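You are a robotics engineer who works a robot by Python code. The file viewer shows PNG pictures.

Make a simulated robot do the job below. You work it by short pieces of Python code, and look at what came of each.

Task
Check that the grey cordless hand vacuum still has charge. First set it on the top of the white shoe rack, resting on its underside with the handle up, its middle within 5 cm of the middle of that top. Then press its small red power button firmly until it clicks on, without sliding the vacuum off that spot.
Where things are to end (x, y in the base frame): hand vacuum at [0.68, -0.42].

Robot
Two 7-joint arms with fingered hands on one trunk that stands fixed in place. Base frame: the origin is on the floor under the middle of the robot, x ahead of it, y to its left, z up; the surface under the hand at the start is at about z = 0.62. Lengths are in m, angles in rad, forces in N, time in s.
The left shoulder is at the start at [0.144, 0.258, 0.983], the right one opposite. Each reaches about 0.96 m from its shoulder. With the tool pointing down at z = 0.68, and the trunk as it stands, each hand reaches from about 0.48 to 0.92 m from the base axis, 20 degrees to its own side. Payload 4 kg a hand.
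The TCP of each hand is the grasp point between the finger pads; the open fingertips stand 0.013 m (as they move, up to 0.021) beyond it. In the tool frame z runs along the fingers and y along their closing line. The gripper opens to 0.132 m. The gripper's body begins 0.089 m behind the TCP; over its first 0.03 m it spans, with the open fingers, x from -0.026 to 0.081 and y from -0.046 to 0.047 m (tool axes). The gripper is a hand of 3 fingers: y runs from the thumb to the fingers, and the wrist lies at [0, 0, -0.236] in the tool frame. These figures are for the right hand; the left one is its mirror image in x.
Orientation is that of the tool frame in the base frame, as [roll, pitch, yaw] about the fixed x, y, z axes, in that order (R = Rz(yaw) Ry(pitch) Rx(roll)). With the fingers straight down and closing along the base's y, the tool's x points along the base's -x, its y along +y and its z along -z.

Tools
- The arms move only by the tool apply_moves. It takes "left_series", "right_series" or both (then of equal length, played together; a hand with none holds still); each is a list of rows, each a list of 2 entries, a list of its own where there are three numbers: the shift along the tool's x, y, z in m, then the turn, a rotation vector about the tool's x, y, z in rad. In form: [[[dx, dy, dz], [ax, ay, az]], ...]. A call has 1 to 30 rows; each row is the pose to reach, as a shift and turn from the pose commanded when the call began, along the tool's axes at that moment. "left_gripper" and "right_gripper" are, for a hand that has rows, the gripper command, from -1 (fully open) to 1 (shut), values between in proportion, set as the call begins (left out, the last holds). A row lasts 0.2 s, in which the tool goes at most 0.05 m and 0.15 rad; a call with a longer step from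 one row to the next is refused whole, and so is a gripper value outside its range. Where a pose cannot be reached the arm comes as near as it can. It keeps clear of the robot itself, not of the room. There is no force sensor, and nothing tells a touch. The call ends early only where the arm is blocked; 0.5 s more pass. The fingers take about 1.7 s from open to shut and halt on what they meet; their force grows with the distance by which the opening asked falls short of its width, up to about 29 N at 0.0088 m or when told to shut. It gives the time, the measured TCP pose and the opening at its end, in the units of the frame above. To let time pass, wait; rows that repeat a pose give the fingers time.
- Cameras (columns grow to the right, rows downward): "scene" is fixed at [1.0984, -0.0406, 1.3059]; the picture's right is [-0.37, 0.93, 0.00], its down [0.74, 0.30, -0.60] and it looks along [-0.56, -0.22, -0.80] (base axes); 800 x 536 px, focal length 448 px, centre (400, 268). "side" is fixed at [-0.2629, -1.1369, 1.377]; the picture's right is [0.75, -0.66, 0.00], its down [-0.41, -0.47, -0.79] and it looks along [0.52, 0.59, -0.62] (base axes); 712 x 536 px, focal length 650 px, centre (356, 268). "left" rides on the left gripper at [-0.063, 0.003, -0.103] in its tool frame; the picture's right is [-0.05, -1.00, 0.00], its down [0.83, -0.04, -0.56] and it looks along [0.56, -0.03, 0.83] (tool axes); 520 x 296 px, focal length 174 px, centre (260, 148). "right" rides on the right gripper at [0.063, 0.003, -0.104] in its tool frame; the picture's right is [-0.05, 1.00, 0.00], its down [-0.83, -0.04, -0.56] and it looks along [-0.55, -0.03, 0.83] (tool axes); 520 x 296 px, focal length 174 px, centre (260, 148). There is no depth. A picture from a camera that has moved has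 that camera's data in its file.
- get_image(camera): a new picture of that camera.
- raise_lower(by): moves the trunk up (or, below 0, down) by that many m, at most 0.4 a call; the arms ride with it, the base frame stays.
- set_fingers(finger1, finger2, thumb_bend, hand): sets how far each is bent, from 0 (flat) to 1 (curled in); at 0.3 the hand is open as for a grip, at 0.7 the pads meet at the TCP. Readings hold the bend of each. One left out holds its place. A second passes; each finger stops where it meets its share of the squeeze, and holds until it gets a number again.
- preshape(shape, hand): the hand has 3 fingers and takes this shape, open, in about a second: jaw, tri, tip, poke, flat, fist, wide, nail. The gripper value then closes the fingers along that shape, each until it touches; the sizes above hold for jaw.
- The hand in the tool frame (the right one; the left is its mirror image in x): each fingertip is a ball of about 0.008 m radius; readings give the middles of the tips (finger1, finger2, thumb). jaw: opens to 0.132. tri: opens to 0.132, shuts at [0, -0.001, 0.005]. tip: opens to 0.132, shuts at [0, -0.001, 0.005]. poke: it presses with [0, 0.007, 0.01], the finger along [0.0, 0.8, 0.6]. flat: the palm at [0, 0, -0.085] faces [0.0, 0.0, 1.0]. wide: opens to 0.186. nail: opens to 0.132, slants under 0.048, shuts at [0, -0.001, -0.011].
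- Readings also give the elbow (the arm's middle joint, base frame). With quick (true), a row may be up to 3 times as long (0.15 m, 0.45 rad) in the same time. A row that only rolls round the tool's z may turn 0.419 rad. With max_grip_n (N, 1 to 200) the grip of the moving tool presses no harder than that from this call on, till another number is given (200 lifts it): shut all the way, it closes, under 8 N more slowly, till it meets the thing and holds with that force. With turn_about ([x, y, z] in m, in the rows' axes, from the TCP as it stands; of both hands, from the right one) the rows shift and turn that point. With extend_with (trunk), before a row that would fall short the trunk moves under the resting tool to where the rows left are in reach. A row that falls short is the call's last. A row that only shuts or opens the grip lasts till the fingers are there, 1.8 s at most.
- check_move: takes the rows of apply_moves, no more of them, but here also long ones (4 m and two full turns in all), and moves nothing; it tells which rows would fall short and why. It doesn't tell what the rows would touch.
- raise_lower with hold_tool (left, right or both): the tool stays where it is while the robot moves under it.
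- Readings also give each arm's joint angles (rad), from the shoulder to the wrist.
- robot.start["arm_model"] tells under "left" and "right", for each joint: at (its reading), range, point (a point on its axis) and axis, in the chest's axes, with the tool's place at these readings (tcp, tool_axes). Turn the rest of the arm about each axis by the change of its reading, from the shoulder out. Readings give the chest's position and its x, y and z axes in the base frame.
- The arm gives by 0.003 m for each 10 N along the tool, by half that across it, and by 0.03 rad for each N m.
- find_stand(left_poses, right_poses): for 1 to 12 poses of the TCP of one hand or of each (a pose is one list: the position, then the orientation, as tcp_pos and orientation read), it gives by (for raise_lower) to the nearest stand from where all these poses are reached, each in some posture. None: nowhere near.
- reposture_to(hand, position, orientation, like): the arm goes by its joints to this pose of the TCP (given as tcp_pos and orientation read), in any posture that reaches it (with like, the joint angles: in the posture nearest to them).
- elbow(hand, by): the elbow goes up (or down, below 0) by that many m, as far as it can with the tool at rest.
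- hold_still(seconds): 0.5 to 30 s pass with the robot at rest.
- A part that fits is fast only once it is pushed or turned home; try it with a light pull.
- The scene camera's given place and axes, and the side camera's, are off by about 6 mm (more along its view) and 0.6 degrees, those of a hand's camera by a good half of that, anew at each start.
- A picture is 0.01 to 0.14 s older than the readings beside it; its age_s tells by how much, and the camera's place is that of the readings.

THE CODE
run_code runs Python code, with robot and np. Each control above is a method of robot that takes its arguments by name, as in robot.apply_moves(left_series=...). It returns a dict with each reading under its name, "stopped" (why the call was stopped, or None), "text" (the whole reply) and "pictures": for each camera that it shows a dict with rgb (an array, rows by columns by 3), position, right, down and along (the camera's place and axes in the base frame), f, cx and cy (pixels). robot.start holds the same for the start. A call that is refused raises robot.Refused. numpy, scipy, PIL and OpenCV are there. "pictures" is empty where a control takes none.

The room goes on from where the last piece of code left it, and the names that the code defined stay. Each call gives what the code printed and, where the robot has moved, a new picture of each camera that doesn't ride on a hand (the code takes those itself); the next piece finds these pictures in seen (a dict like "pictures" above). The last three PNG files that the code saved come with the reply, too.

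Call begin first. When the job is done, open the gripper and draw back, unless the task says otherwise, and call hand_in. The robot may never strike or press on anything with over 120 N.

Request:
begin()

```text
The code runs in /workdir/runs/start0.
time: 0.0
left_tcp_pos: [0.4085, -0.0677, 0.8809]
left_orientation: [3.141, 0.001, 3.141]
left_width: 0.132
left_shape: jaw
left_bend: [0.3, 0.3, 0.3]
left_fingertips: [[-0.0117, 0.0741, 0.005], [0.0116, 0.0743, 0.0057], [-0.0002, -0.0753, 0.0045]]
left_joint angles: [1.934, 0.119, -1.169, 1.831, -1.529, 1.967, 0.138]
left_elbow: [0.4866, 0.2705, 0.9766]
right_tcp_pos: [0.4195, -0.4459, 0.8865]
right_orientation: [3.141, -0.001, 3.141]
right_width: 0.1319
right_shape: jaw
right_bend: [0.3, 0.3, 0.3]
right_fingertips: [[0.0119, 0.0741, 0.005], [-0.0113, 0.074, 0.0058], [-0.0006, -0.0748, 0.0041]]
right_joint angles: [-0.59, 1.374, 1.48, 2.101, -1.426, 2.018, 1.941]
right_elbow: [0.1147, -0.5958, 0.9623]
trunk travel left (down, up): [-0.054, 0.408]
chest position: [0.1124, -0.0022, 0.9977]
chest axes: [[0.9103, 0.0009, -0.4139], [0.0, 1.0, 0.0022], [0.4139, -0.002, 0.9103]]
at 0 s; pictures: scene, side
```

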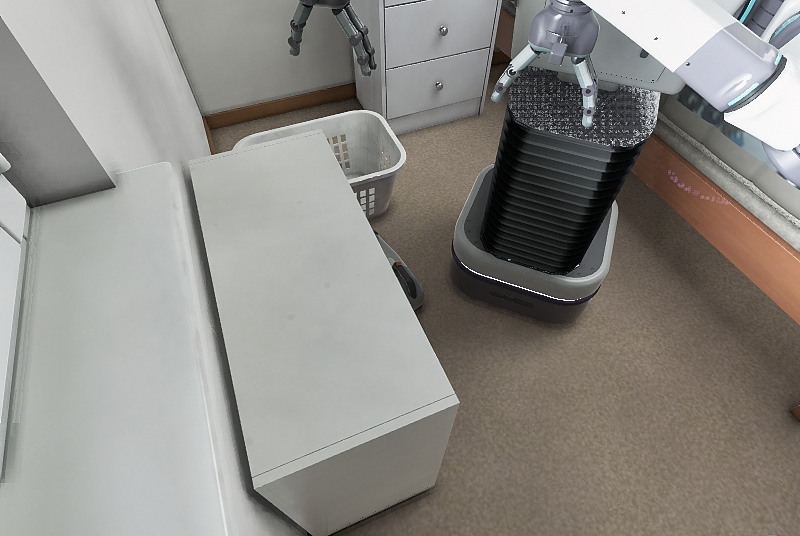

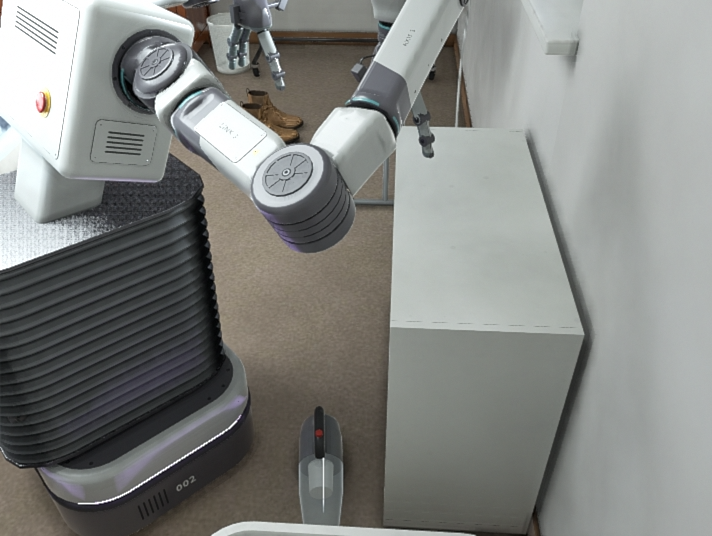

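```python
import numpy as np, json
from PIL import Image
from scipy.spatial.transform import Rotation as Rot
np.set_printoptions(precision=4, suppress=True, linewidth=160)
S=robot.start
for k,v in S.items():
    if k not in('pictures','text'): print(k, v)
def save(p,name,scale=1,box=None):
    im=Image.fromarray(np.asarray(p['rgb']).astype(np.uint8))
    if box: im=im.crop(box)
    if scale!=1: im=im.resize((int(im.width*scale),int(im.height*scale)),Image.LANCZOS)
    im.save(name)
def img(c):
    r=robot.get_image(camera=c)
    return r['pictures'][c]
P0={c:img(c) for c in ['left','right']}
for c in S['pictures']:
    print(c,{k:v for k,v in S['pictures'][c].items() if k!='rgb'})
for c in P0:
    print(c,{k:v for k,v in P0[c].items() if k!='rgb'})
save(P0['left'],'l.png',2);save(P0['right'],'r.png',2)
save(S['pictures']['side'],'s.png',5,(260,380,400,536))
```

```text
stopped None
time 0.0
left_tcp_pos [0.4085, -0.0677, 0.8809]
left_orientation [3.141, 0.001, 3.141]
left_width 0.132
left_shape jaw
left_bend [0.3, 0.3, 0.3]
left_fingertips [[-0.0117, 0.0741, 0.005], [0.0116, 0.0743, 0.0057], [-0.0002, -0.0753, 0.0045]]
left_joint angles [1.934, 0.119, -1.169, 1.831, -1.529, 1.967, 0.138]
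left_elbow [0.4866, 0.2705, 0.9766]
right_tcp_pos [0.4195, -0.4459, 0.8865]
right_orientation [3.141, -0.001, 3.141]
right_width 0.1319
right_shape jaw
right_bend [0.3, 0.3, 0.3]
right_fingertips [[0.0119, 0.0741, 0.005], [-0.0113, 0.074, 0.0058], [-0.0006, -0.0748, 0.0041]]
right_joint angles [-0.59, 1.374, 1.48, 2.101, -1.426, 2.018, 1.941]
right_elbow [0.1147, -0.5958, 0.9623]
trunk travel left (down, up) [-0.054, 0.408]
chest position [0.1124, -0.0022, 0.9977]
chest axes [[0.9103, 0.0009, -0.4139], [0.0, 1.0, 0.0022], [0.4139, -0.002, 0.9103]]
arm_model {'left': {'at': [1.93417, 0.11833, -1.16902, 1.83155, -1.52856, 1.96664, 0.13858], 'range': [[-1.15192, 2.96706], [-0.40143, 2.56563], [-2.56563, 2.56563], [0.03491, 2.51327], [-2.86234, 2.86234], [-2.00713, 2.00713], [-3.00197, 3.00197]], 'point': [[0.0347, 0.1868, -0.001], [0.0348, 0.2603, -0.0012], [0.1292, 0.2723, 0.0353], [0.3481, 0.2716, 0.1331], [0.3429, 0.159, 0.183], [0.2139, -0.0631, 0.232], [0.2369, -0.0633, 0.182]], 'axis': [[-0.0009, -1.0, 0.002], [-0.3605, 0.0022, 0.9328], [-0.9264, -0.1179, -0.3577], [0.3745, -0.3904, -0.8411], [0.2779, 0.9126, -0.2999], [0.8996, -0.1378, 0.4144], [-0.4179, 0.0033, 0.9085]], 'slides': [False, False, False, False, False, False, False], 'tcp': [0.3127, -0.0639, 0.0172], 'tool_axes': [[-0.9085, -0.0003, -0.4179], [0.0011, 1.0, -0.0031], [0.4179, -0.0033, -0.9085]]}, 'right': {'at': [-0.58922, 1.37357, 1.48004, 2.10103, -1.42524, 2.01725, 1.94116], 'range': [[-1.15192, 2.96706], [-0.40143, 2.56563], [-2.56563, 2.56563], [0.03491, 2.51327], [-2.86234, 2.86234], [-2.00713, 2.00713], [-3.00197, 3.00197]], 'point': [[0.0344, -0.1825, -0.0003], [0.0343, -0.256, -0.0002], [0.0232, -0.356, -0.0166], [0.0167, -0.5953, -0.0309], [0.0931, -0.5859, 0.0653], [0.2198, -0.442, 0.2431], [0.2428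, -0.4422, 0.1931]], 'axis': [[-0.0009, -1.0, 0.002], [-0.8343, 0.0018, 0.5513], [-0.1089, -0.9808, -0.1615], [-0.782, -0.0158, 0.6231], [0.5845, 0.3286, 0.7419], [-0.3276, 0.9321, -0.1548], [0.4172, -0.0043, -0.9088]], 'slides': [False, False, False, False, False, False, False], 'tcp': [0.3184, -0.443, 0.0283], 'tool_axes': [[-0.9088, -0.0005, -0.4172], [0.0014, 1.0, -0.0041], [0.4172, -0.0043, -0.9088]]}}
scene {'position': array([ 1.0984, -0.0406,  1.3059]), 'right': array([-0.3749,  0.9271,  0.    ]), 'down': array([ 0.7424,  0.3002, -0.5989]), 'along': array([-0.5552, -0.2245, -0.8008]), 'f': 447.6, 'cx': 400.0, 'cy': 268.0, 'age_s': 0.093}
right {'position': array([ 0.3576, -0.4434,  0.9905]), 'right': array([0.0522, 0.9987, 0.0001]), 'down': array([ 0.8311, -0.0435,  0.5543]), 'along': array([ 0.5536, -0.0288, -0.8323]), 'f': 173.7, 'cx': 260.0, 'cy': 148.0, 'age_s': 0.084}
left {'position': array([ 0.473 , -0.0655,  0.9847]), 'right': array([ 0.0515, -0.9986, -0.0009]), 'down': array([-0.8295, -0.0433,  0.5568]), 'along': array([-0.5561, -0.028 , -0.8307]), 'f': 173.7, 'cx': 260.0, 'cy': 148.0, 'age_s': 0.078}
side {'position': array([-0.2629, -1.1369,  1.377 ]), 'right': array([ 0.7541, -0.6567,  0.    ]), 'down': array([-0.4059, -0.4661, -0.7862]), 'along': array([ 0.5163,  0.5929, -0.618 ]), 'f': 650.1, 'cx': 356.0, 'cy': 268.0, 'age_s': 0.092}
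left {'position': array([ 0.473 , -0.0655,  0.9847]), 'right': array([ 0.0515, -0.9986, -0.0009]), 'down': array([-0.8295, -0.0433,  0.5568]), 'along': array([-0.5561, -0.028 , -0.8307]), 'f': 173.7, 'cx': 260.0, 'cy': 148.0, 'age_s': 0.078}
right {'position': array([ 0.3576, -0.4434,  0.9905]), 'right': array([0.0522, 0.9987, 0.0001]), 'down': array([ 0.8311, -0.0435,  0.5543]), 'along': array([ 0.5536, -0.0288, -0.8323]), 'f': 173.7, 'cx': 260.0, 'cy': 148.0, 'age_s': 0.084}
at 0 s; pictures: l.png, r.png, s.png
```

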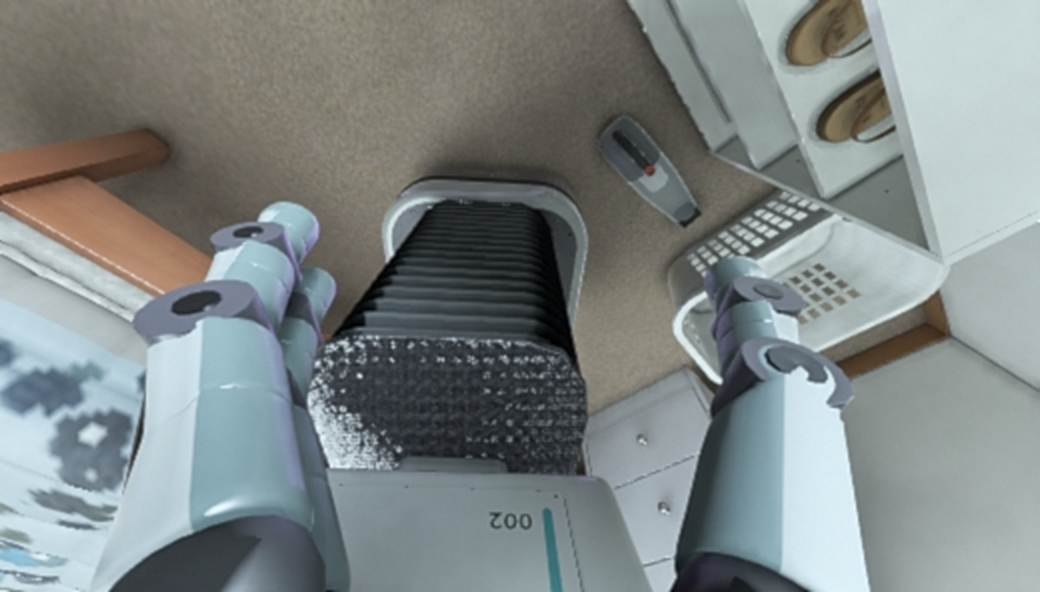

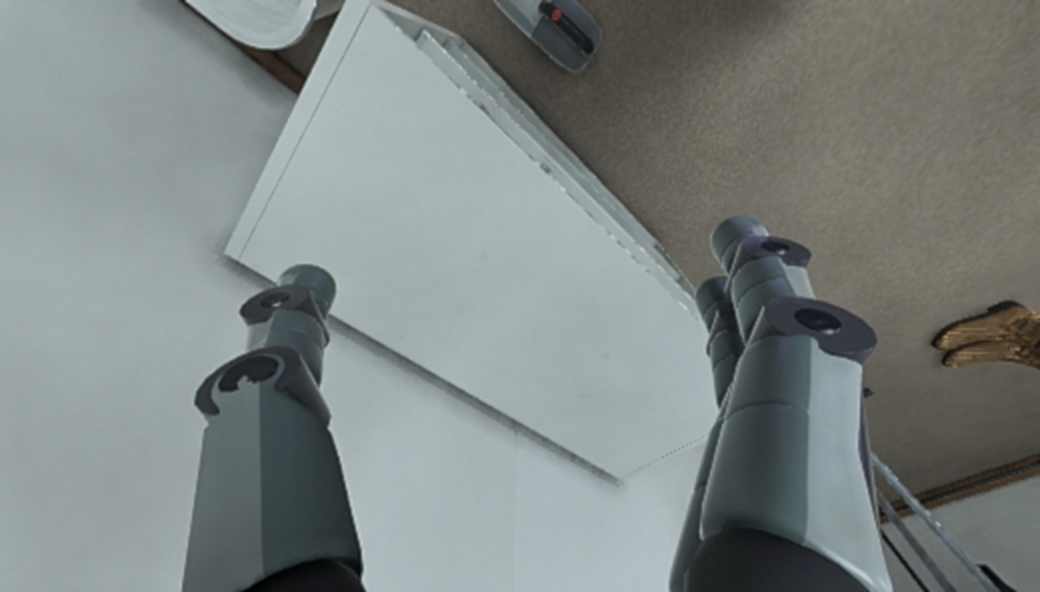

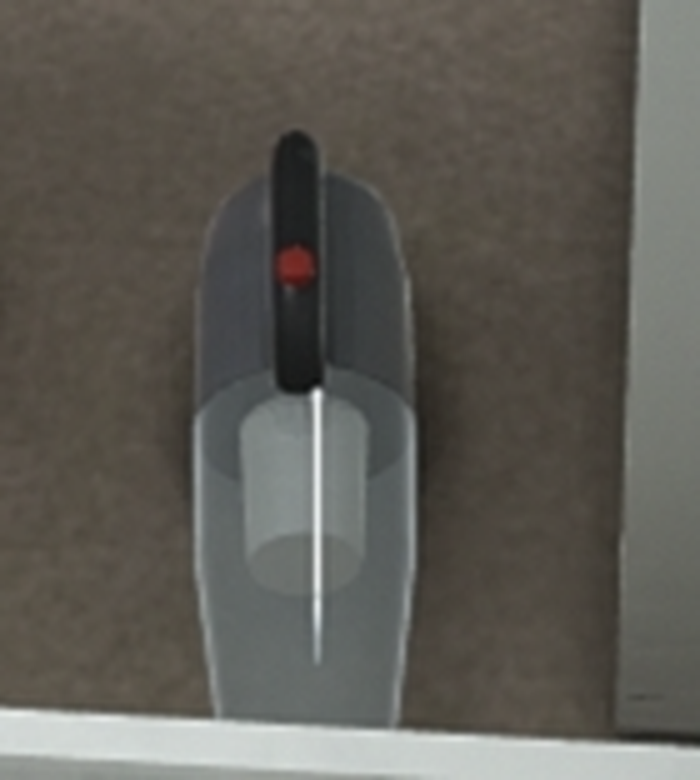

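```python
def ray(p,u,v):
    d=np.array(p['along'])+np.array(p['right'])*(u-p['cx'])/p['f']+np.array(p['down'])*(v-p['cy'])/p['f']
    return np.array(p['position']),d/np.linalg.norm(d)
def onz(p,u,v,z):
    o,d=ray(p,u,v); return o+d*(z-o[2])/d[2]
def proj(p,X):
    q=np.array(X)-p['position']; z=q@p['along']
    return np.array([p['cx']+p['f']*(q@p['right'])/z,p['cy']+p['f']*(q@p['down'])/z])
def tri(obs):
    A=np.zeros((3,3));b=np.zeros(3)
    for p,u,v in obs:
        o,d=ray(p,u,v);M=np.eye(3)-np.outer(d,d);A+=M;b+=M@o
    X=np.linalg.solve(A,b)
    return X,[proj(p,X)-[u,v] for p,u,v in obs]
sc=S['pictures']['scene'];sd=S['pictures']['side']
print('button',tri([(sd,319,433),(P0['left'],324.5,85),(P0['right'],278,7.5)]))
print('corner A',tri([(sc,189,161),(sd,584,333),(P0['right'],112,127)]))
print('corner B',tri([(sc,321,129),(sd,390,326)]))
print('corner C',tri([(sc,459,402),(sd,396,126)]))
print('corner D',tri([(sc,253,488),(sd,526,129),(P0['right'],310,240)]))
for n,(u,v) in dict(A=(189,161),B=(321,129),C=(459,402),D=(253,488)).items(): print(n,onz(sc,u,v,.62))
for n,(u,v) in dict(A=(584,333),B=(390,326),C=(396,126),D=(526,129)).items(): print(n,onz(sd,u,v,.62))
print('rear',onz(P0['left'],306,60,0.05),'nose',onz(P0['left'],346,110,0.02))
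print('basket', onz(P0['left'],337,135,.3),onz(sd,230,523,.3),onz(sd,470,533,.3))
print(tri([(sc,380,113),(P0['left'],341,172)]))
save(sc,'sc.png',6,(340,200,460,330))
save(P0['left'],'l.png',6,(270,30,430,160))
save(P0['right'],'r.png',8,(230,0,330,60))
```

```text
button (array([ 0.2857, -0.3728,  0.1599]), [array([-1.4837,  0.1116]), array([ 0.3634, -0.2489]), array([-0.164 ,  0.5549])])
corner A (array([ 0.5257, -0.7973,  0.629 ]), [array([-0.5863, -0.3172]), array([-2.336 ,  1.6073]), array([-0.1601,  1.5418])])
corner B (array([ 0.3035, -0.5728,  0.6265]), [array([-0.1481,  0.0461]), array([-0.2266, -0.069 ])])
corner C (array([ 0.8307, -0.0453,  0.6287]), [array([ 3.0793, -1.1512]), array([1.8724, 0.5245])])
corner D (array([ 1.0564, -0.2782,  0.6262]), [array([-0.4629, -0.4355]), array([-0.6152,  3.24  ]), array([1.046 , 2.2049])])
A [ 0.5186 -0.8054  0.62  ]
B [ 0.2956 -0.5776  0.62  ]
C [ 0.8308 -0.0493  0.62  ]
D [ 1.0563 -0.2795  0.62  ]
A [ 0.5415 -0.7935  0.62  ]
B [ 0.3086 -0.5682  0.62  ]
C [ 0.842 -0.027  0.62 ]
D [ 1.0837 -0.2605  0.62  ]
rear [ 0.3704 -0.2927  0.05  ] nose [ 0.1196 -0.5848  0.02  ]
basket [ 0.1033 -0.4322  0.3   ] [-0.0177 -0.5122  0.3   ] [ 0.2915 -0.8067  0.3   ]
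(array([-0.0719, -0.535 ,  0.392 ]), [array([14.1267, 14.0915]), array([13.8009,  6.5684])])
at 0 s; pictures: sc.png, l.png, r.png
```

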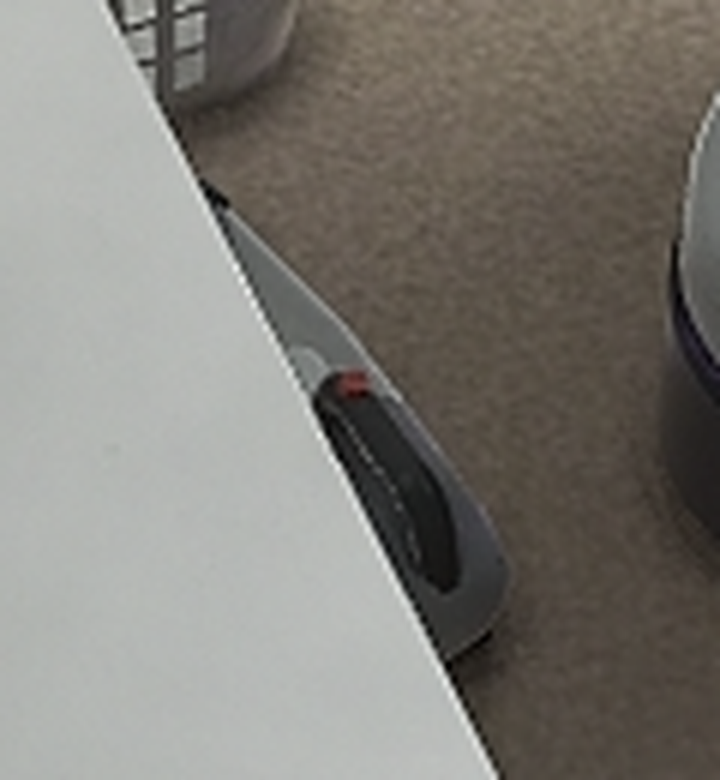

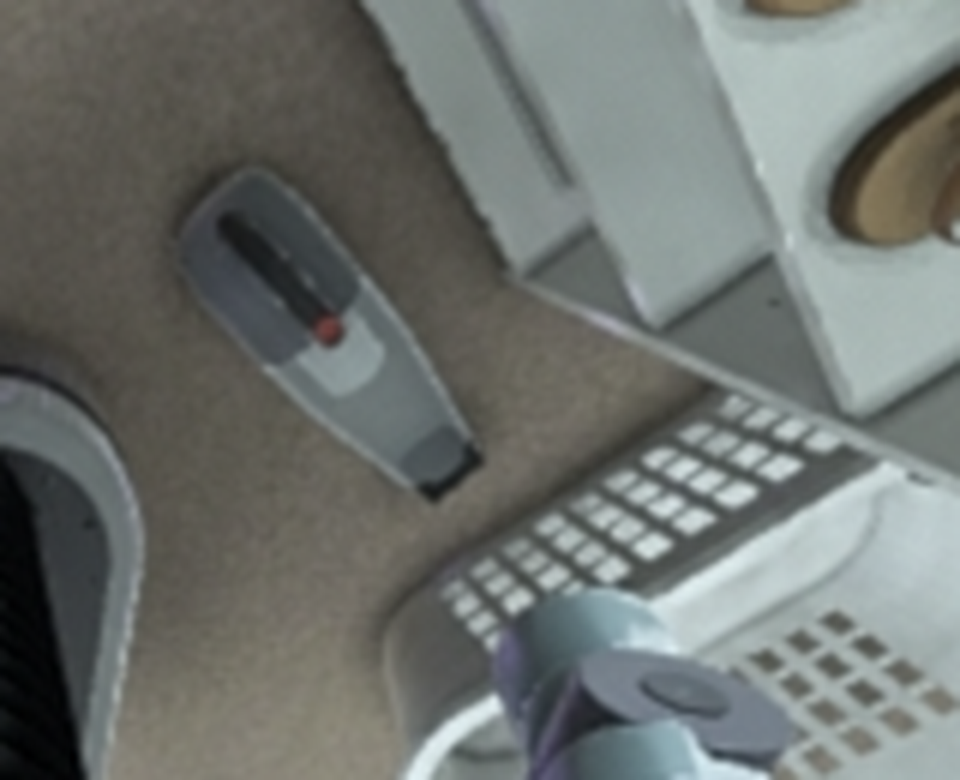

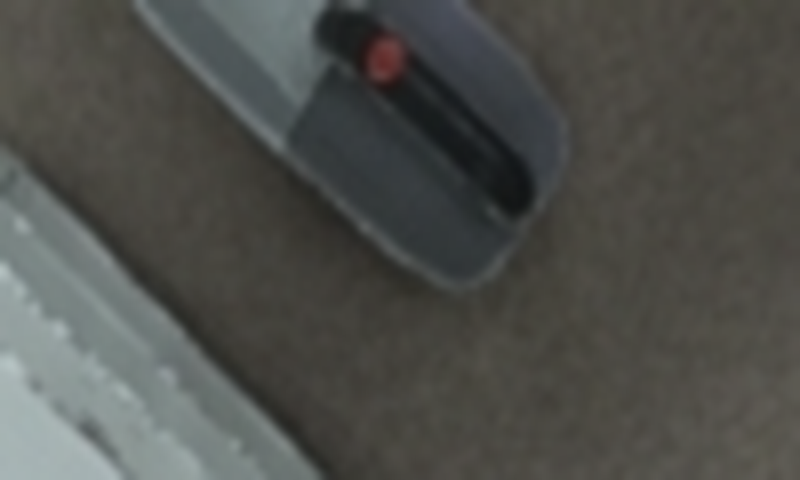

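```python
from scipy.optimize import least_squares
cur={k:v for k,v in S.items() if k not in ('pictures','text')}
def upd(r):
    for k,v in r.items():
        if k not in('pictures','text'): cur[k]=v
    return r
def pose(h): return np.array(cur[h+'_tcp_pos']),Rot.from_euler('xyz',cur[h+'_orientation']).as_matrix()
def eul(R): return Rot.from_matrix(R).as_euler('xyz').tolist()
def Rdown(yaw): # yaw: turn of the start orientation about base z
    return Rot.from_euler('z',yaw).as_matrix()@np.diag([-1.,1,-1])
AM=S['arm_model']
def fk(h,q,cp=None,ca=None):
    m=AM[h];cp=np.array(cur['chest position'] if cp is None else cp);C=np.array(cur['chest axes'] if ca is None else ca).T
    R=np.eye(3);t=np.zeros(3);pts=[]
    for i in range(7):
        p=np.array(m['point'][i]);a=np.array(m['axis'][i]);a=a/np.linalg.norm(a)
        pts.append(R@p+t)
        Ri=Rot.from_rotvec(a*(q[i]-m['at'][i])).as_matrix()
        t=R@(p-Ri@p)+t;R=R@Ri
    tcp=R@np.array(m['tcp'])+t;Rt=R@np.array(m['tool_axes']).T
    return cp+C@tcp,C@Rt,np.array([cp+C@p for p in pts])
def show(h='right'):
    print('t',cur['time'],'stopped',cur.get('stopped'),h,cur[h+'_tcp_pos'],cur[h+'_orientation'],'w',cur[h+'_width'],'bend',cur[h+'_bend'],'\n  q',cur[h+'_joint angles'],'elbow',cur[h+'_elbow'],'chest',cur['chest position'],cur['chest axes'][0],cur['trunk travel left (down, up)'])
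for h in('left','right'):
    print(fk(h,cur[h+'_joint angles']))
for yaw in (0.855,0.855-np.pi):
    ps=[[0.315,-0.34,z]+eul(Rdown(yaw)) for z in (0.11,0.3,0.6)]
    print(robot.find_stand(right_poses=ps)['text'])
    print(robot.find_stand(right_poses=ps+[[0.76,-0.34,0.77]+eul(Rdown(yaw))])['text'])
def rel(h,p,R,base=None):
    p0,R0=base if base else pose(h)
    return [(R0.T@(np.array(p)-p0)).tolist(),Rot.from_matrix(R0.T@R).as_rotvec().tolist()]
r=robot.check_move(right_series=[rel('right',[0.33,-0.36,0.8],Rdown(.855)),rel('right',[0.315,-0.34,0.5],Rdown(.855)),rel('right',[0.315,-0.34,0.3],Rdown(.855)),rel('right',[0.315,-0.34,0.11],Rdown(.855))])
print(r)
```

```text
(array([ 0.4046, -0.0657,  0.8837]), array([[-1.    , -0.0011,  0.0045],
       [-0.001 ,  1.    , -0.0008],
       [-0.0045, -0.0008, -1.    ]]), array([[ 0.1436,  0.1846,  0.9828],
       [ 0.1436,  0.2581,  0.9828],
       [ 0.2446,  0.2702,  0.9769],
       [ 0.4844,  0.2697,  0.9753],
       [ 0.5004,  0.157 ,  1.0226],
       [ 0.4036, -0.0655,  1.1202],
       [ 0.4038, -0.0655,  1.0651]]))
(array([ 0.4139, -0.4451,  0.8905]), array([[-1.    , -0.0006,  0.0024],
       [-0.0007,  1.    , -0.0032],
       [-0.0024, -0.0032, -1.    ]]), array([[ 0.1436, -0.1847,  0.9828],
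       [ 0.1435, -0.2582,  0.9828],
       [ 0.1267, -0.3582,  0.9722],
       [ 0.1149, -0.5974,  0.9614],
       [ 0.2243, -0.5881,  1.0173],
       [ 0.4133, -0.4444,  1.1268],
       [ 0.4135, -0.4445,  1.0718]]))
by: 0.0
by: 0.0
by: 0.0
by: 0.0
{'stopped': None, 'text': 'right hand would fall short: row 1, 2, 3, 4 (row 1: joint 4, 6 at its end (1 is at the shoulder); short by 0.01 m and 0.052 rad; another posture of the arm reaches the last pose; with extend_with the robot looks for a place from which the rows are in reach)\nright fingertips at the last pose, as now bent (base frame): [[0.25, -0.302, 0.107], [0.266, -0.284, 0.107], [0.37, -0.391, 0.108]]', 'right hand would fall short': 'row 1, 2, 3, 4 (row 1: joint 4, 6 at its end (1 is at the shoulder); short by 0.01 m and 0.052 rad; another posture of the arm reaches the last pose; with extend_with the robot looks for a place from which the rows are in reach)', 'right fingertips at the last pose, as now bent (base frame)': [[0.25, -0.302, 0.107], [0.266, -0.284, 0.107], [0.37, -0.391, 0.108]], 'pictures': {}}
at 0 s; pictures: scene, side
```

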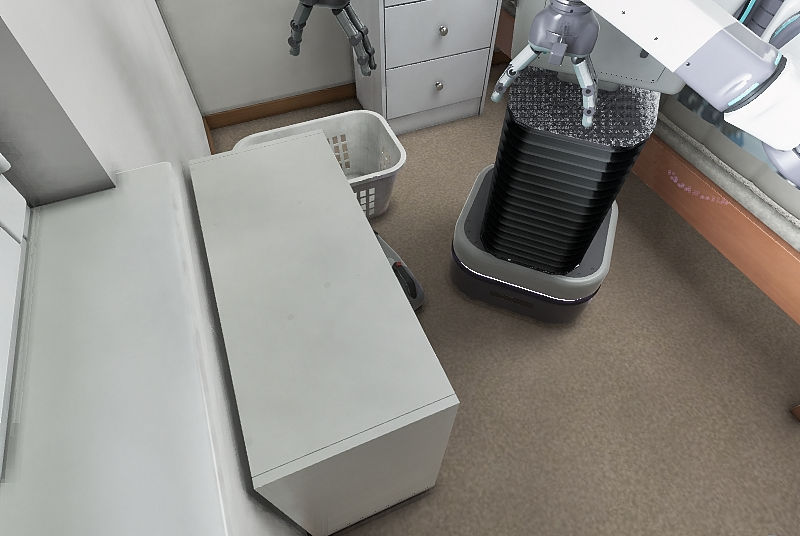

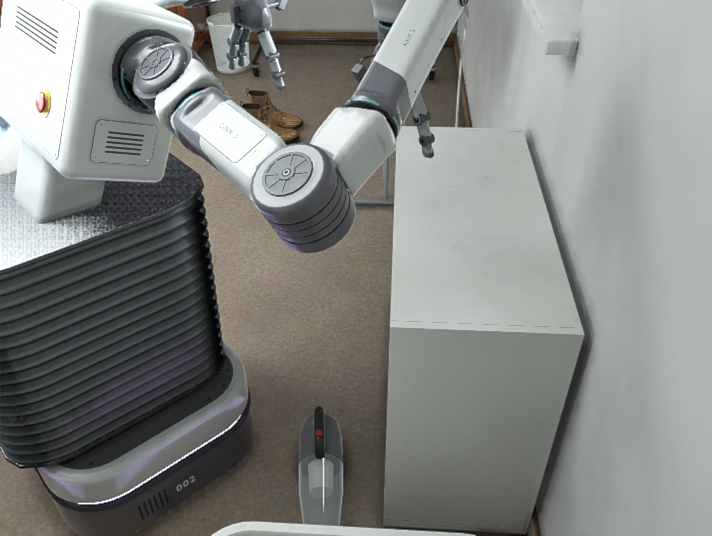

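```python
def path_rows(h,wps,step=0.03,astep=0.1):
    p0,R0=base=pose(h) if cmd.get(h) is None else cmd[h]
    rows=[];p,R=p0,R0
    for pw,Rw in wps:
        pw=np.array(pw,float); Rw=R if Rw is None else Rw
        rv=Rot.from_matrix(R.T@Rw).as_rotvec()
        n=max(1,int(np.ceil(max(np.linalg.norm(pw-p)/step,np.linalg.norm(rv)/astep)-1e-9)))
        for i in range(1,n+1):
            rows.append((p+(pw-p)*i/n,R@Rot.from_rotvec(rv*i/n).as_matrix()))
        p,R=pw,Rw
    return rows,base
cmd={}
def chk(h,wps,step=0.05,astep=0.15):
    rows,base=path_rows(h,wps,step,astep)
    r=robot.check_move(**{h+'_series':[rel(h,p,R,base) for p,R in rows]})
    print(len(rows),r['text'])
def go(h,wps,step=0.03,astep=0.1,**kw):
    rows,base=path_rows(h,wps,step,astep)
    for i in range(0,len(rows),30):
        ch=rows[i:i+30]
        b=pose(h) if cmd.get(h) is None else cmd[h]
        r=upd(robot.apply_moves(**{h+'_series':[rel(h,p,R,b) for p,R in ch]},**kw))
        cmd[h]=ch[-1]
        if r['stopped'] or 'short' in r['text']:
            print('!!',r['text']);cmd[h]=None;break
    show(h);return r
chk('left',[([0.48,0.2,0.88],None)])
for yaw in (0.855,):
  chk('right',[([0.46,-0.25,0.85],Rdown(yaw)),([0.46,-0.2,0.6],None),([0.36,-0.29,0.45],None),([0.315,-0.34,0.3],None),([0.315,-0.34,0.11],None)])
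def ik(h,p,R,q0,el=None,w=0.02,cp=None,ca=None):
    rg=np.array(AM[h]['range'])
    def f(q):
        t,Rt,pts=fk(h,q,cp,ca)
        e=[t-p,0.3*Rot.from_matrix(R.T@Rt).as_rotvec(),0.002*(q-q0)]
        if el is not None: e.append(w*(pts[3]-el))
        return np.concatenate(e)
    s=least_squares(f,np.clip(q0,rg[:,0]+1e-3,rg[:,1]-1e-3),bounds=(rg[:,0],rg[:,1]))
    t,Rt,pts=fk(h,s.x,cp,ca)
    return s.x,np.linalg.norm(t-p),pts
def rackd(P): return (0.876-(P[...,0]-P[...,1]))/2**.5
q=np.array(cur['right_joint angles'])
rows,_=path_rows('right',[([0.46,-0.25,0.85],Rdown(yaw)),([0.46,-0.2,0.6],None),([0.36,-0.29,0.45],None),([0.315,-0.34,0.3],None),([0.315,-0.34,0.11],None)],.05,.15)
for p,R in rows:
    q,e,pts=ik('right',p,R,q);print(p,q.round(2),round(e,3),pts[3],rackd(pts[3]).round(3))
```

```text
6 every row is in reach
left fingertips at the last pose, as now bent (base frame): [[0.491, 0.275, 0.876], [0.467, 0.275, 0.876], [0.48, 0.126, 0.877]]
25 right hand would fall short: row 20, 21, 22, 23, 24, 25 (row 20: joint 1, 2 at its end (1 is at the shoulder); short by 0.033 m and 0.0 rad; another posture of the arm reaches the last pose; with extend_with the robot looks for a place from which the rows are in reach)
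right fingertips at the last pose, as now bent (base frame): [[0.25, -0.302, 0.107], [0.266, -0.284, 0.107], [0.37, -0.391, 0.108]]
[ 0.4263 -0.4133  0.8804] [-0.61  1.44  1.45  2.13 -1.4   1.95  1.9 ] 0.0 [ 0.1353 -0.5991  0.9733] 0.1
[ 0.433  -0.3806  0.8743] [-0.63  1.52  1.43  2.16 -1.38  1.9   1.86] 0.0 [ 0.1568 -0.599   0.9851] 0.085
[ 0.4397 -0.3479  0.8682] [-0.64  1.6   1.41  2.18 -1.35  1.84  1.81] 0.0 [ 0.1818 -0.5968  0.9981] 0.069
[ 0.4465 -0.3153  0.8622] [-0.66  1.69  1.4   2.2  -1.34  1.79  1.77] 0.0 [ 0.2099 -0.5916  1.0116] 0.053
[ 0.4533 -0.2827  0.8561] [-0.69  1.79  1.39  2.2  -1.33  1.73  1.72] 0.0 [ 0.2403 -0.5826  1.0247] 0.038
[ 0.46 -0.25  0.85] [-0.71  1.9   1.39  2.19 -1.32  1.68  1.66] 0.0 [ 0.2721 -0.5696  1.0366] 0.024
[ 0.46   -0.2417  0.8083] [-0.78  1.91  1.35  2.21 -1.4   1.6   1.69] 0.0 [ 0.2785 -0.5682  1.0281] 0.021
[ 0.46   -0.2333  0.7667] [-0.84  1.93  1.3   2.23 -1.48  1.52  1.72] 0.0 [ 0.2881 -0.5649  1.0198] 0.016
[ 0.46  -0.225  0.725] [-0.91  1.97  1.25  2.22 -1.56  1.44  1.75] 0.0 [ 0.3008 -0.5596  1.011 ] 0.011
[ 0.46   -0.2167  0.6833] [-0.98  2.02  1.21  2.2  -1.64  1.36  1.79] 0.0 [ 0.3159 -0.552   1.0008] 0.006
[ 0.46   -0.2083  0.6417] [-1.05  2.07  1.17  2.17 -1.72  1.28  1.83] 0.0 [ 0.3326 -0.5421  0.9886] 0.001
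[ 0.46 -0.2   0.6 ] [-1.13  2.14  1.13  2.12 -1.79  1.21  1.87] 0.0 [ 0.3497 -0.5298  0.9739] -0.002
[ 0.44  -0.218  0.57 ] [-1.15  2.09  1.06  2.14 -1.86  1.15  1.87] 0.0 [ 0.3359 -0.5394  0.967 ] 0.0
[ 0.42  -0.236  0.54 ] [-1.15  2.06  0.96  2.15 -1.94  1.07  1.88] 0.0 [ 0.3262 -0.5457  0.9643] 0.003
[ 0.4   -0.254  0.51 ] [-1.15  2.04  0.86  2.15 -2.01  0.99  1.9 ] 0.0 [ 0.3197 -0.5495  0.9617] 0.005
[ 0.38  -0.272  0.48 ] [-1.15  2.05  0.75  2.13 -2.09  0.9   1.94] 0.0 [ 0.3181 -0.5503  0.9593] 0.005
[ 0.36 -0.29  0.45] [-1.15  2.07  0.64  2.1  -2.17  0.81  1.99] 0.0 [ 0.3237 -0.5467  0.9571] 0.004
[ 0.3488 -0.3025  0.4125] [-1.15  2.22  0.5   2.02 -2.24  0.66  2.16] 0.0 [ 0.3611 -0.5194  0.9546] -0.003
[ 0.3375 -0.315   0.375 ] [-1.15  2.53  0.31  1.95 -2.43  0.48  2.59] 0.0 [ 0.4261 -0.4467  0.952 ] 0.002
[ 0.3262 -0.3275  0.3375] [-1.15  2.57  0.23  1.92 -2.53  0.39  2.71] 0.029 [ 0.4323 -0.437   0.9514] 0.005
[ 0.315 -0.34   0.3  ] [-1.15  2.57  0.19  1.9  -2.6   0.33  2.77] 0.062 [ 0.4315 -0.4382  0.9511] 0.004
[ 0.315  -0.34    0.2525] [-1.15  2.57  0.17  1.86 -2.59  0.28  2.75] 0.107 [ 0.4313 -0.4386  0.951 ] 0.004
[ 0.315 -0.34   0.205] [-1.15  2.57  0.16  1.83 -2.59  0.24  2.75] 0.152 [ 0.4311 -0.4389  0.951 ] 0.004
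[ 0.315  -0.34    0.1575] [-1.15  2.57  0.15  1.82 -2.62  0.22  2.78] 0.198 [ 0.4309 -0.4391  0.9509] 0.004
[ 0.315 -0.34   0.11 ] [-1.15  2.57  0.15  1.81 -2.67  0.2   2.83] 0.244 [ 0.4308 -0.4393  0.9509] 0.004
at 0 s; pictures: scene, side
```

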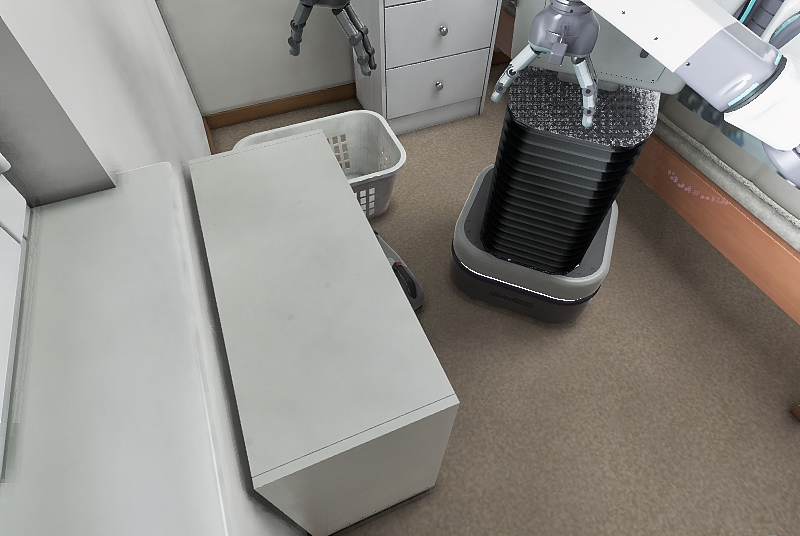

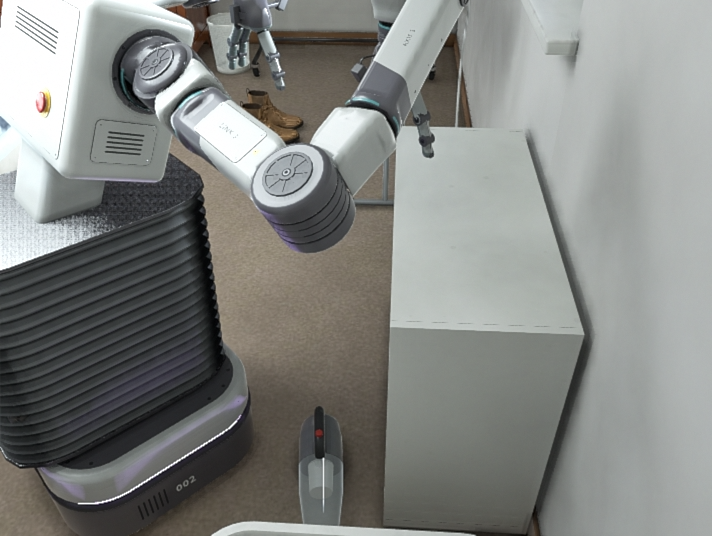

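```python
rng=np.random.default_rng(0)
rg=np.array(AM['right']['range'])
for yaw in (0.855,0.855-np.pi):
  print('yaw',yaw)
  for el in ([0.05,-0.4,0.65],[0.15,-0.5,0.7],[0.3,-0.45,0.7],[0.4,-0.25,0.72]):
    sols=[]
    for k in range(12):
        q,e,pts=ik('right',np.array([0.315,-0.34,0.13]),Rdown(yaw),rng.uniform(rg[:,0],rg[:,1]),np.array(el),w=0.05)
        if e<0.003 and np.linalg.norm(pts[3]-el)<0.12 and not any(np.linalg.norm(q-s)<0.5 for s in sols):
            sols.append(q);print(el,q.round(2),round(e,4),pts[3],rackd(pts[3]).round(3))
```

```text
yaw 0.855
[0.05, -0.4, 0.65] [ 0.22  0.51 -0.8   1.16  0.32 -0.67 -1.77] 0.0001 [ 0.1049 -0.4054  0.6774] 0.259
[0.05, -0.4, 0.65] [ 0.17  0.4  -0.25  1.   -2.65  0.7   0.68] 0.0002 [ 0.0946 -0.3832  0.6691] 0.282
[0.15, -0.5, 0.7] [ 0.42  0.64 -0.91  0.96 -2.39  0.56  1.05] 0.0003 [ 0.1618 -0.44    0.6947] 0.194
[0.15, -0.5, 0.7] [ 0.42  0.66 -1.25  1.17  0.38 -0.57 -1.44] 0.0002 [ 0.1542 -0.4434  0.6965] 0.197
[0.3, -0.45, 0.7] [ 0.78  0.69 -1.62  0.93 -2.16  0.39  1.38] 0.0001 [ 0.2404 -0.449   0.717 ] 0.132
[0.3, -0.45, 0.7] [ 1.1   0.56 -2.57  1.09 -0.02 -0.23 -0.04] 0.0002 [ 0.3098 -0.4249  0.7358] 0.1
[0.4, -0.25, 0.72] [ 1.12 -0.28  2.57  1.17  2.76  0.47 -1.47] 0.0002 [ 0.3349 -0.1794  0.7115] 0.256
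yaw -2.286592653589793
[0.05, -0.4, 0.65] [ 0.17  0.44 -0.64  1.15  0.28 -0.7   1.24] 0.0001 [ 0.0901 -0.3847  0.6705] 0.284
[0.05, -0.4, 0.65] [ 0.2   0.46 -0.37  0.99 -2.6   0.67 -2.38] 0.0001 [ 0.1056 -0.3982  0.674 ] 0.263
[0.15, -0.5, 0.7] [ 0.39  0.65 -1.19  1.17  0.38 -0.58  1.66] 0.0001 [ 0.1473 -0.4399  0.6941] 0.204
[0.15, -0.5, 0.7] [ 0.62  0.69 -1.33  0.94 -2.25  0.46 -1.89] 0.0002 [ 0.2078 -0.4508  0.7086] 0.154
[0.3, -0.45, 0.7] [ 0.86  0.69 -2.05  1.15  0.31 -0.38  2.36] 0.0001 [ 0.2487 -0.4538  0.7238] 0.123
[0.3, -0.45, 0.7] [ 1.02  0.61 -2.12  0.92 -2.04  0.27 -1.49] 0.0001 [ 0.2949 -0.4295  0.7295] 0.107
[0.4, -0.25, 0.72] [ 1.19 -0.14  2.57  0.92 -1.02 -0.36 -0.92] 0.0001 [ 0.3606 -0.2287  0.7212] 0.203
at 0 s; pictures: none, as the robot has not moved
```

```python
def interp(p,R,wps,step=.05,astep=.15):
    rows=[];p=np.array(p,float)
    for pw,Rw in wps:
        pw=np.array(pw,float); Rw=R if Rw is None else Rw
        rv=Rot.from_matrix(R.T@Rw).as_rotvec()
        n=max(1,int(np.ceil(max(np.linalg.norm(pw-p)/step,np.linalg.norm(rv)/astep)-1e-9)))
        for i in range(1,n+1): rows.append((p+(pw-p)*i/n,R@Rot.from_rotvec(rv*i/n).as_matrix()))
        p,R=pw,Rw
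    return rows
for yaw,q in ((0.855,[0.42,0.64,-0.91,0.96,-2.39,0.56,1.05]),(0.855,[0.42,0.66,-1.25,1.17,0.38,-0.57,-1.44]),(0.855-np.pi,[0.39,0.65,-1.19,1.17,0.38,-0.58,1.66])):
    q=np.array(q);print()
    for p,R in interp([0.315,-0.34,0.13],Rdown(yaw),[([0.315,-0.34,0.35],None),([0.42,-0.25,0.55],None),([0.45,-0.24,0.84],None),([0.76,-0.34,0.84],None),([0.76,-0.34,0.76],None)],0.07):
        q,e,pts=ik('right',p,R,q);print(p,q.round(2),round(e,3),pts[3],rackd(pts[3]).round(3))
```

```text
[ 0.315 -0.34   0.185] [ 0.35  0.79 -0.88  1.26 -2.46  0.68  1.21] 0.0 [ 0.1462 -0.4823  0.7256] 0.175
[ 0.315 -0.34   0.24 ] [ 0.31  0.93 -0.85  1.5  -2.47  0.78  1.31] 0.0 [ 0.1389 -0.5152  0.7585] 0.157
[ 0.315 -0.34   0.295] [ 0.28  1.05 -0.82  1.71 -2.45  0.86  1.4 ] 0.0 [ 0.1377 -0.5422  0.7939] 0.139
[ 0.315 -0.34   0.35 ] [ 0.26  1.18 -0.79  1.89 -2.41  0.91  1.47] 0.0 [ 0.1412 -0.5644  0.8325] 0.12
[ 0.3412 -0.3175  0.4   ] [ 0.32  1.21 -0.75  2.01 -2.37  1.05  1.5 ] 0.0 [ 0.1516 -0.5685  0.8413] 0.11
[ 0.3675 -0.295   0.45  ] [ 0.39  1.21 -0.71  2.1  -2.31  1.2   1.52] 0.0 [ 0.1632 -0.5685  0.8424] 0.102
[ 0.3937 -0.2725  0.5   ] [ 0.49  1.17 -0.67  2.16 -2.25  1.36  1.54] 0.0 [ 0.1784 -0.5635  0.8346] 0.095
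[ 0.42 -0.25  0.55] [ 0.61  1.1  -0.64  2.2  -2.19  1.53  1.55] 0.0 [ 0.2008 -0.5523  0.8196] 0.087
[ 0.426 -0.248  0.608] [ 0.69  1.12 -0.58  2.26 -2.08  1.65  1.58] 0.0 [ 0.2129 -0.5557  0.831 ] 0.076
[ 0.432 -0.246  0.666] [ 0.8   1.1  -0.52  2.3  -1.97  1.78  1.61] 0.0 [ 0.23   -0.5543  0.8371] 0.065
[ 0.438 -0.244  0.724] [ 0.93  1.06 -0.48  2.3  -1.86  1.92  1.65] 0.0 [ 0.255  -0.5472  0.8399] 0.052
[ 0.444 -0.242  0.782] [ 1.16  1.05 -0.55  2.28 -1.71  2.01  1.71] 0.0 [ 0.2867 -0.5445  0.8649] 0.032
[ 0.45 -0.24  0.84] [ 1.49  1.08 -0.74  2.22 -1.53  2.01  1.76] 0.0 [ 0.3105 -0.5485  0.9177] 0.012
[ 0.512 -0.26   0.84 ] [ 1.54  1.05 -0.79  2.03 -1.61  2.01  1.6 ] 0.0 [ 0.3224 -0.5418  0.9201] 0.008
[ 0.574 -0.28   0.84 ] [ 1.59  0.99 -0.83  1.82 -1.7   2.01  1.44] 0.0 [ 0.3417 -0.5293  0.9225] 0.004
[ 0.636 -0.3    0.84 ] [ 1.66  0.91 -0.87  1.59 -1.78  2.    1.28] 0.0 [ 0.3656 -0.5113  0.9276] -0.001
[ 0.698 -0.32   0.84 ] [ 1.74  0.81 -0.91  1.33 -1.87  1.98  1.12] 0.0 [ 0.3929 -0.4868  0.9383] -0.003
[ 0.76 -0.34  0.84] [ 1.84  0.68 -0.96  1.01 -1.97  1.93  0.94] 0.0 [ 0.4232 -0.452   0.9573] 0.001
[ 0.76 -0.34  0.8 ] [ 1.77  0.7  -0.96  1.04 -1.97  1.87  0.94] 0.0 [ 0.4178 -0.4564  0.9391] 0.001
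[ 0.76 -0.34  0.76] [ 1.71  0.71 -0.97  1.05 -1.97  1.8   0.95] 0.0 [ 0.4128 -0.4588  0.9222] 0.003

[ 0.315 -0.34   0.185] [ 0.38  0.82 -1.22  1.45  0.35 -0.68 -1.37] 0.0 [ 0.1441 -0.4862  0.729 ] 0.174
[ 0.315 -0.34   0.24 ] [ 0.35  0.96 -1.2   1.68  0.34 -0.77 -1.32] 0.0 [ 0.1396 -0.5193  0.7632] 0.154
[ 0.315 -0.34   0.295] [ 0.33  1.09 -1.17  1.89  0.35 -0.85 -1.28] 0.0 [ 0.1391 -0.5459  0.7995] 0.135
[ 0.315 -0.34   0.35 ] [ 0.32  1.22 -1.15  2.08  0.37 -0.91 -1.24] 0.0 [ 0.1417 -0.5673  0.8385] 0.118
[ 0.3412 -0.3175  0.4   ] [ 0.38  1.25 -1.12  2.22  0.45 -1.04 -1.24] 0.0 [ 0.1518 -0.5718  0.8487] 0.108
[ 0.3675 -0.295   0.45  ] [ 0.46  1.25 -1.08  2.33  0.55 -1.18 -1.25] 0.0 [ 0.1632 -0.5724  0.8514] 0.099
[ 0.3937 -0.2725  0.5   ] [ 0.55  1.23 -1.02  2.42  0.66 -1.34 -1.25] 0.0 [ 0.178  -0.5688  0.8459] 0.091
[ 0.42 -0.25  0.55] [ 0.67  1.16 -0.97  2.48  0.78 -1.51 -1.24] 0.0 [ 0.1993 -0.5596  0.833 ] 0.083
[ 0.426 -0.248  0.608] [ 0.31  0.68 -0.42  2.51  0.62 -2.01 -1.55] 0.005 [ 0.1431 -0.4613  0.7087] 0.192
[ 0.432 -0.246  0.666] [ 0.63  0.87 -0.51  2.51  1.01 -2.01 -1.34] 0.024 [ 0.2183 -0.5079  0.7627] 0.106
[ 0.438 -0.244  0.724] [ 0.95  0.98 -0.59  2.51  1.35 -2.01 -1.2 ] 0.029 [ 0.2688 -0.531   0.8207] 0.054
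[ 0.444 -0.242  0.782] [ 2.97  1.05 -2.4   2.51  1.94 -1.3  -1.22] 0.022 [ 0.2676 -0.5429  1.1239] 0.046
[ 0.45 -0.24  0.84] [ 2.97  1.14 -2.19  2.51  2.05 -1.47 -1.2 ] 0.01 [ 0.2514 -0.5563  1.1089] 0.048
[ 0.512 -0.26   0.84 ] [ 2.91  1.11 -2.23  2.38  1.97 -1.45 -1.31] 0.0 [ 0.2639 -0.5515  1.1086] 0.043
[ 0.574 -0.28   0.84 ] [ 2.83  1.03 -2.23  2.17  1.96 -1.43 -1.44] 0.0 [ 0.2901 -0.5357  1.1166] 0.035
[ 0.636 -0.3    0.84 ] [ 2.74  0.93 -2.21  1.95  1.96 -1.42 -1.58] 0.0 [ 0.3207 -0.5149  1.121 ] 0.029
[ 0.698 -0.32   0.84 ] [ 2.64  0.82 -2.18  1.69  1.98 -1.42 -1.72] 0.0 [ 0.3553 -0.4882  1.1193] 0.023
[ 0.76 -0.34  0.84] [ 2.52  0.68 -2.15  1.37  2.01 -1.45 -1.88] 0.0 [ 0.3942 -0.4525  1.1087] 0.021
[ 0.76 -0.34  0.8 ] [ 2.47  0.69 -2.17  1.4   1.98 -1.38 -1.87] 0.0 [ 0.3983 -0.4553  1.0952] 0.016
[ 0.76 -0.34  0.76] [ 2.42  0.69 -2.19  1.42  1.95 -1.31 -1.86] 0.0 [ 0.4036 -0.456   1.081 ] 0.012

[ 0.315 -0.34   0.185] [ 0.34  0.8  -1.16  1.45  0.35 -0.7   1.73] 0.0 [ 0.1361 -0.4828  0.7261] 0.182
[ 0.315 -0.34   0.24 ] [ 0.31  0.94 -1.13  1.68  0.34 -0.79  1.78] 0.0 [ 0.1311 -0.5162  0.7599] 0.162
[ 0.315 -0.34   0.295] [ 0.28  1.07 -1.11  1.89  0.35 -0.86  1.83] 0.0 [ 0.1309 -0.5434  0.796 ] 0.143
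[ 0.315 -0.34   0.35 ] [ 0.26  1.21 -1.09  2.08  0.37 -0.92  1.88] 0.0 [ 0.1346 -0.5656  0.8352] 0.124
[ 0.3412 -0.3175  0.4   ] [ 0.32  1.24 -1.05  2.22  0.45 -1.05  1.88] 0.0 [ 0.1452 -0.5701  0.8447] 0.114
[ 0.3675 -0.295   0.45  ] [ 0.4   1.24 -1.01  2.33  0.54 -1.2   1.87] 0.0 [ 0.1569 -0.5707  0.8466] 0.105
[ 0.3937 -0.2725  0.5   ] [ 0.49  1.21 -0.96  2.42  0.65 -1.36  1.87] 0.0 [ 0.1719 -0.5666  0.8397] 0.097
[ 0.42 -0.25  0.55] [ 0.61  1.14 -0.91  2.47  0.77 -1.53  1.88] 0.0 [ 0.1937 -0.5566  0.8252] 0.089
[ 0.426 -0.248  0.608] [ 0.31  0.68 -0.42  2.51  0.62 -2.01  1.59] 0.005 [ 0.143  -0.4613  0.7087] 0.192
[ 0.432 -0.246  0.666] [ 0.63  0.87 -0.51  2.51  1.01 -2.01  1.81] 0.024 [ 0.2182 -0.5079  0.7627] 0.106
[ 0.438 -0.244  0.724] [ 0.95  0.98 -0.59  2.51  1.35 -2.01  1.95] 0.029 [ 0.2687 -0.531   0.8207] 0.054
[ 0.444 -0.242  0.782] [ 2.97  1.05 -2.4   2.51  1.94 -1.3   1.92] 0.022 [ 0.2676 -0.543   1.1238] 0.046
[ 0.45 -0.24  0.84] [ 2.97  1.14 -2.19  2.51  2.05 -1.47  1.94] 0.01 [ 0.2513 -0.5564  1.1088] 0.048
[ 0.512 -0.26   0.84 ] [ 2.91  1.11 -2.23  2.38  1.97 -1.45  1.83] 0.0 [ 0.2638 -0.5516  1.1085] 0.043
[ 0.574 -0.28   0.84 ] [ 2.83  1.03 -2.23  2.17  1.96 -1.43  1.7 ] 0.0 [ 0.29   -0.5358  1.1165] 0.035
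[ 0.636 -0.3    0.84 ] [ 2.74  0.93 -2.21  1.95  1.96 -1.42  1.56] 0.0 [ 0.3206 -0.515   1.121 ] 0.029
[ 0.698 -0.32   0.84 ] [ 2.64  0.82 -2.18  1.69  1.98 -1.42  1.42] 0.0 [ 0.3553 -0.4883  1.1193] 0.023
[ 0.76 -0.34  0.84] [ 2.52  0.68 -2.15  1.37  2.01 -1.45  1.26] 0.0 [ 0.3941 -0.4526  1.1087] 0.021
[ 0.76 -0.34  0.8 ] [ 2.47  0.69 -2.17  1.4   1.98 -1.38  1.27] 0.0 [ 0.3983 -0.4554  1.0952] 0.016
[ 0.76 -0.34  0.76] [ 2.42  0.7  -2.19  1.42  1.95 -1.31  1.28] 0.0 [ 0.4036 -0.4561  1.081 ] 0.012
at 0 s; pictures: none, as the robot has not moved
```

```python
go('left',[([0.50,0.22,0.88],None)],step=0.04)
pt=np.array([0.52,-0.30,0.84])
qt,e,pts=ik('right',pt,Rdown(.855),np.array([1.5,1.15,-0.9,2.0,-1.6,1.9,1.6]),np.array([0.28,-0.6,0.97]),0.02)
print(qt,e,pts[3])
q0=np.array(cur['right_joint angles'])
for s in np.linspace(0,1,9):
    t,R,pts=fk('right',q0+(qt-q0)*s);print(t,R[:,2],pts[3],pts[5])
```

```text
t 2.8 stopped None left [0.4977, 0.2198, 0.8784] [3.141, -0.001, 3.141] w 0.132 bend [0.3, 0.3, 0.3] 
  q [2.08, 1.066, -1.314, 2.046, -1.375, 1.847, -0.559] elbow [0.3336, 0.5419, 1.0109] chest [0.1122, -0.0008, 1.0003] [0.9116, 0.0004, -0.4111] [-0.054, 0.408]
[ 1.6659  1.212  -0.9624  1.9947 -1.5476  1.8929  1.4684] 9.671412172702181e-06 [ 0.2853 -0.5658  0.9577]
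[ 0.4151 -0.4447  0.8922] [ 0.0041 -0.0018 -1.    ] [ 0.1143 -0.596   0.9645] [ 0.4142 -0.4443  1.1285]
[ 0.4247 -0.4361  0.8764] [ 0.0059  0.0576 -0.9983] [ 0.1224 -0.5947  0.9443] [ 0.4233 -0.4498  1.1124]
[ 0.4376 -0.421   0.8623] [ 0.0058  0.1108 -0.9938] [ 0.1373 -0.5926  0.9261] [ 0.4363 -0.4472  1.0972]
[ 0.4528 -0.4003  0.8511] [ 0.0026  0.1509 -0.9886] [ 0.1582 -0.5896  0.9122] [ 0.4522 -0.4359  1.0848]
[ 0.4688 -0.3758  0.8436] [-0.0036  0.1717 -0.9852] [ 0.1839 -0.5857  0.9047] [ 0.4696 -0.4164  1.0764]
[ 0.4841 -0.3503  0.8395] [-0.0102  0.1684 -0.9857] [ 0.212  -0.5811  0.9051] [ 0.4865 -0.3901  1.0724]
[ 0.4978 -0.3269  0.838 ] [-0.0139  0.1384 -0.9903] [ 0.2401 -0.576   0.9143] [ 0.501  -0.3597  1.0721]
[ 0.5096 -0.3091  0.8384] [-0.011   0.0814 -0.9966] [ 0.2654 -0.5708  0.9322] [ 0.5122 -0.3283  1.0739]
[ 0.52 -0.3   0.84] [ 0.  0. -1.] [ 0.2853 -0.5658  0.9577] [ 0.52   -0.3     1.0764]
at 3 s; pictures: scene, side
```

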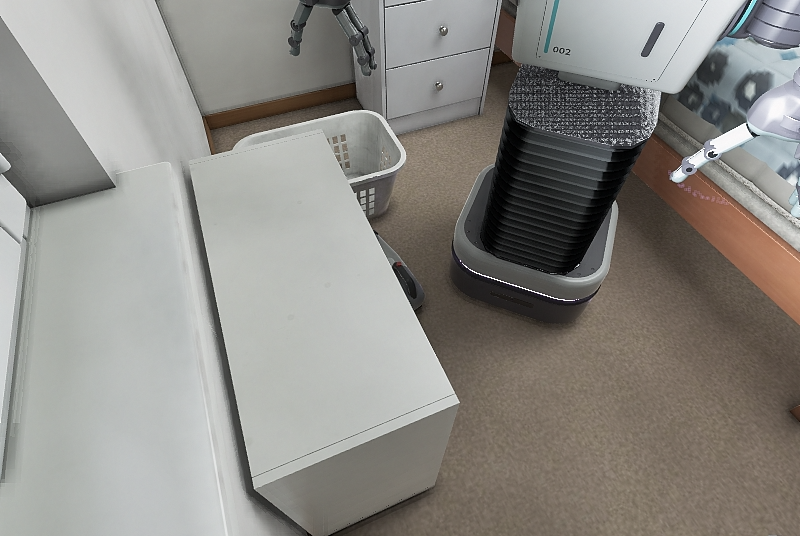

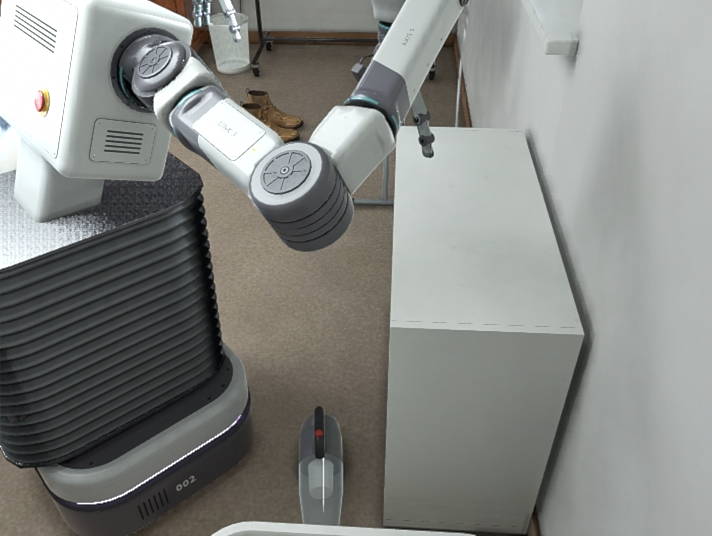

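```python
r=upd(robot.reposture_to(hand='right',position=pt.tolist(),orientation=eul(Rdown(.855)),like=qt.tolist()));cmd['right']=None
print(r['text'][:300]);show()
chk('right',[([0.44,-0.24,0.78],Rdown(.855)),([0.42,-0.24,0.55],None),([0.315,-0.33,0.35],None),([0.315,-0.34,0.11],None)])
save(img('right'),'r.png',2)
```

```text
time: 8.8
left_tcp_pos: [0.498, 0.2199, 0.8788]
left_orientation: [3.141, -0.001, 3.141]
left_width: 0.132
left_shape: jaw
left_bend: [0.3, 0.3, 0.3]
left_fingertips: [[-0.0117, 0.0741, 0.005], [0.0116, 0.0743, 0.0057], [-0.0002, -0.0753, 0.0045]]
left_joint angles: [2.093, 1.066, -1.325, 2.046, -1.
t 8.8 stopped None right [0.5206, -0.3003, 0.8403] [3.139, -0.002, -2.287] w 0.1319 bend [0.3, 0.3, 0.3] 
  q [1.639, 1.206, -0.911, 2.007, -1.548, 1.918, 1.48] elbow [0.2843, -0.5651, 0.9525] chest [0.1116, -0.0002, 0.9997] [0.911, 0.0001, -0.4124] [-0.054, 0.408]
18 every row is in reach
right fingertips at the last pose, as now bent (base frame): [[0.253, -0.301, 0.104], [0.269, -0.282, 0.104], [0.373, -0.389, 0.105]]
at 9 s; pictures: scene, side, r.png
```

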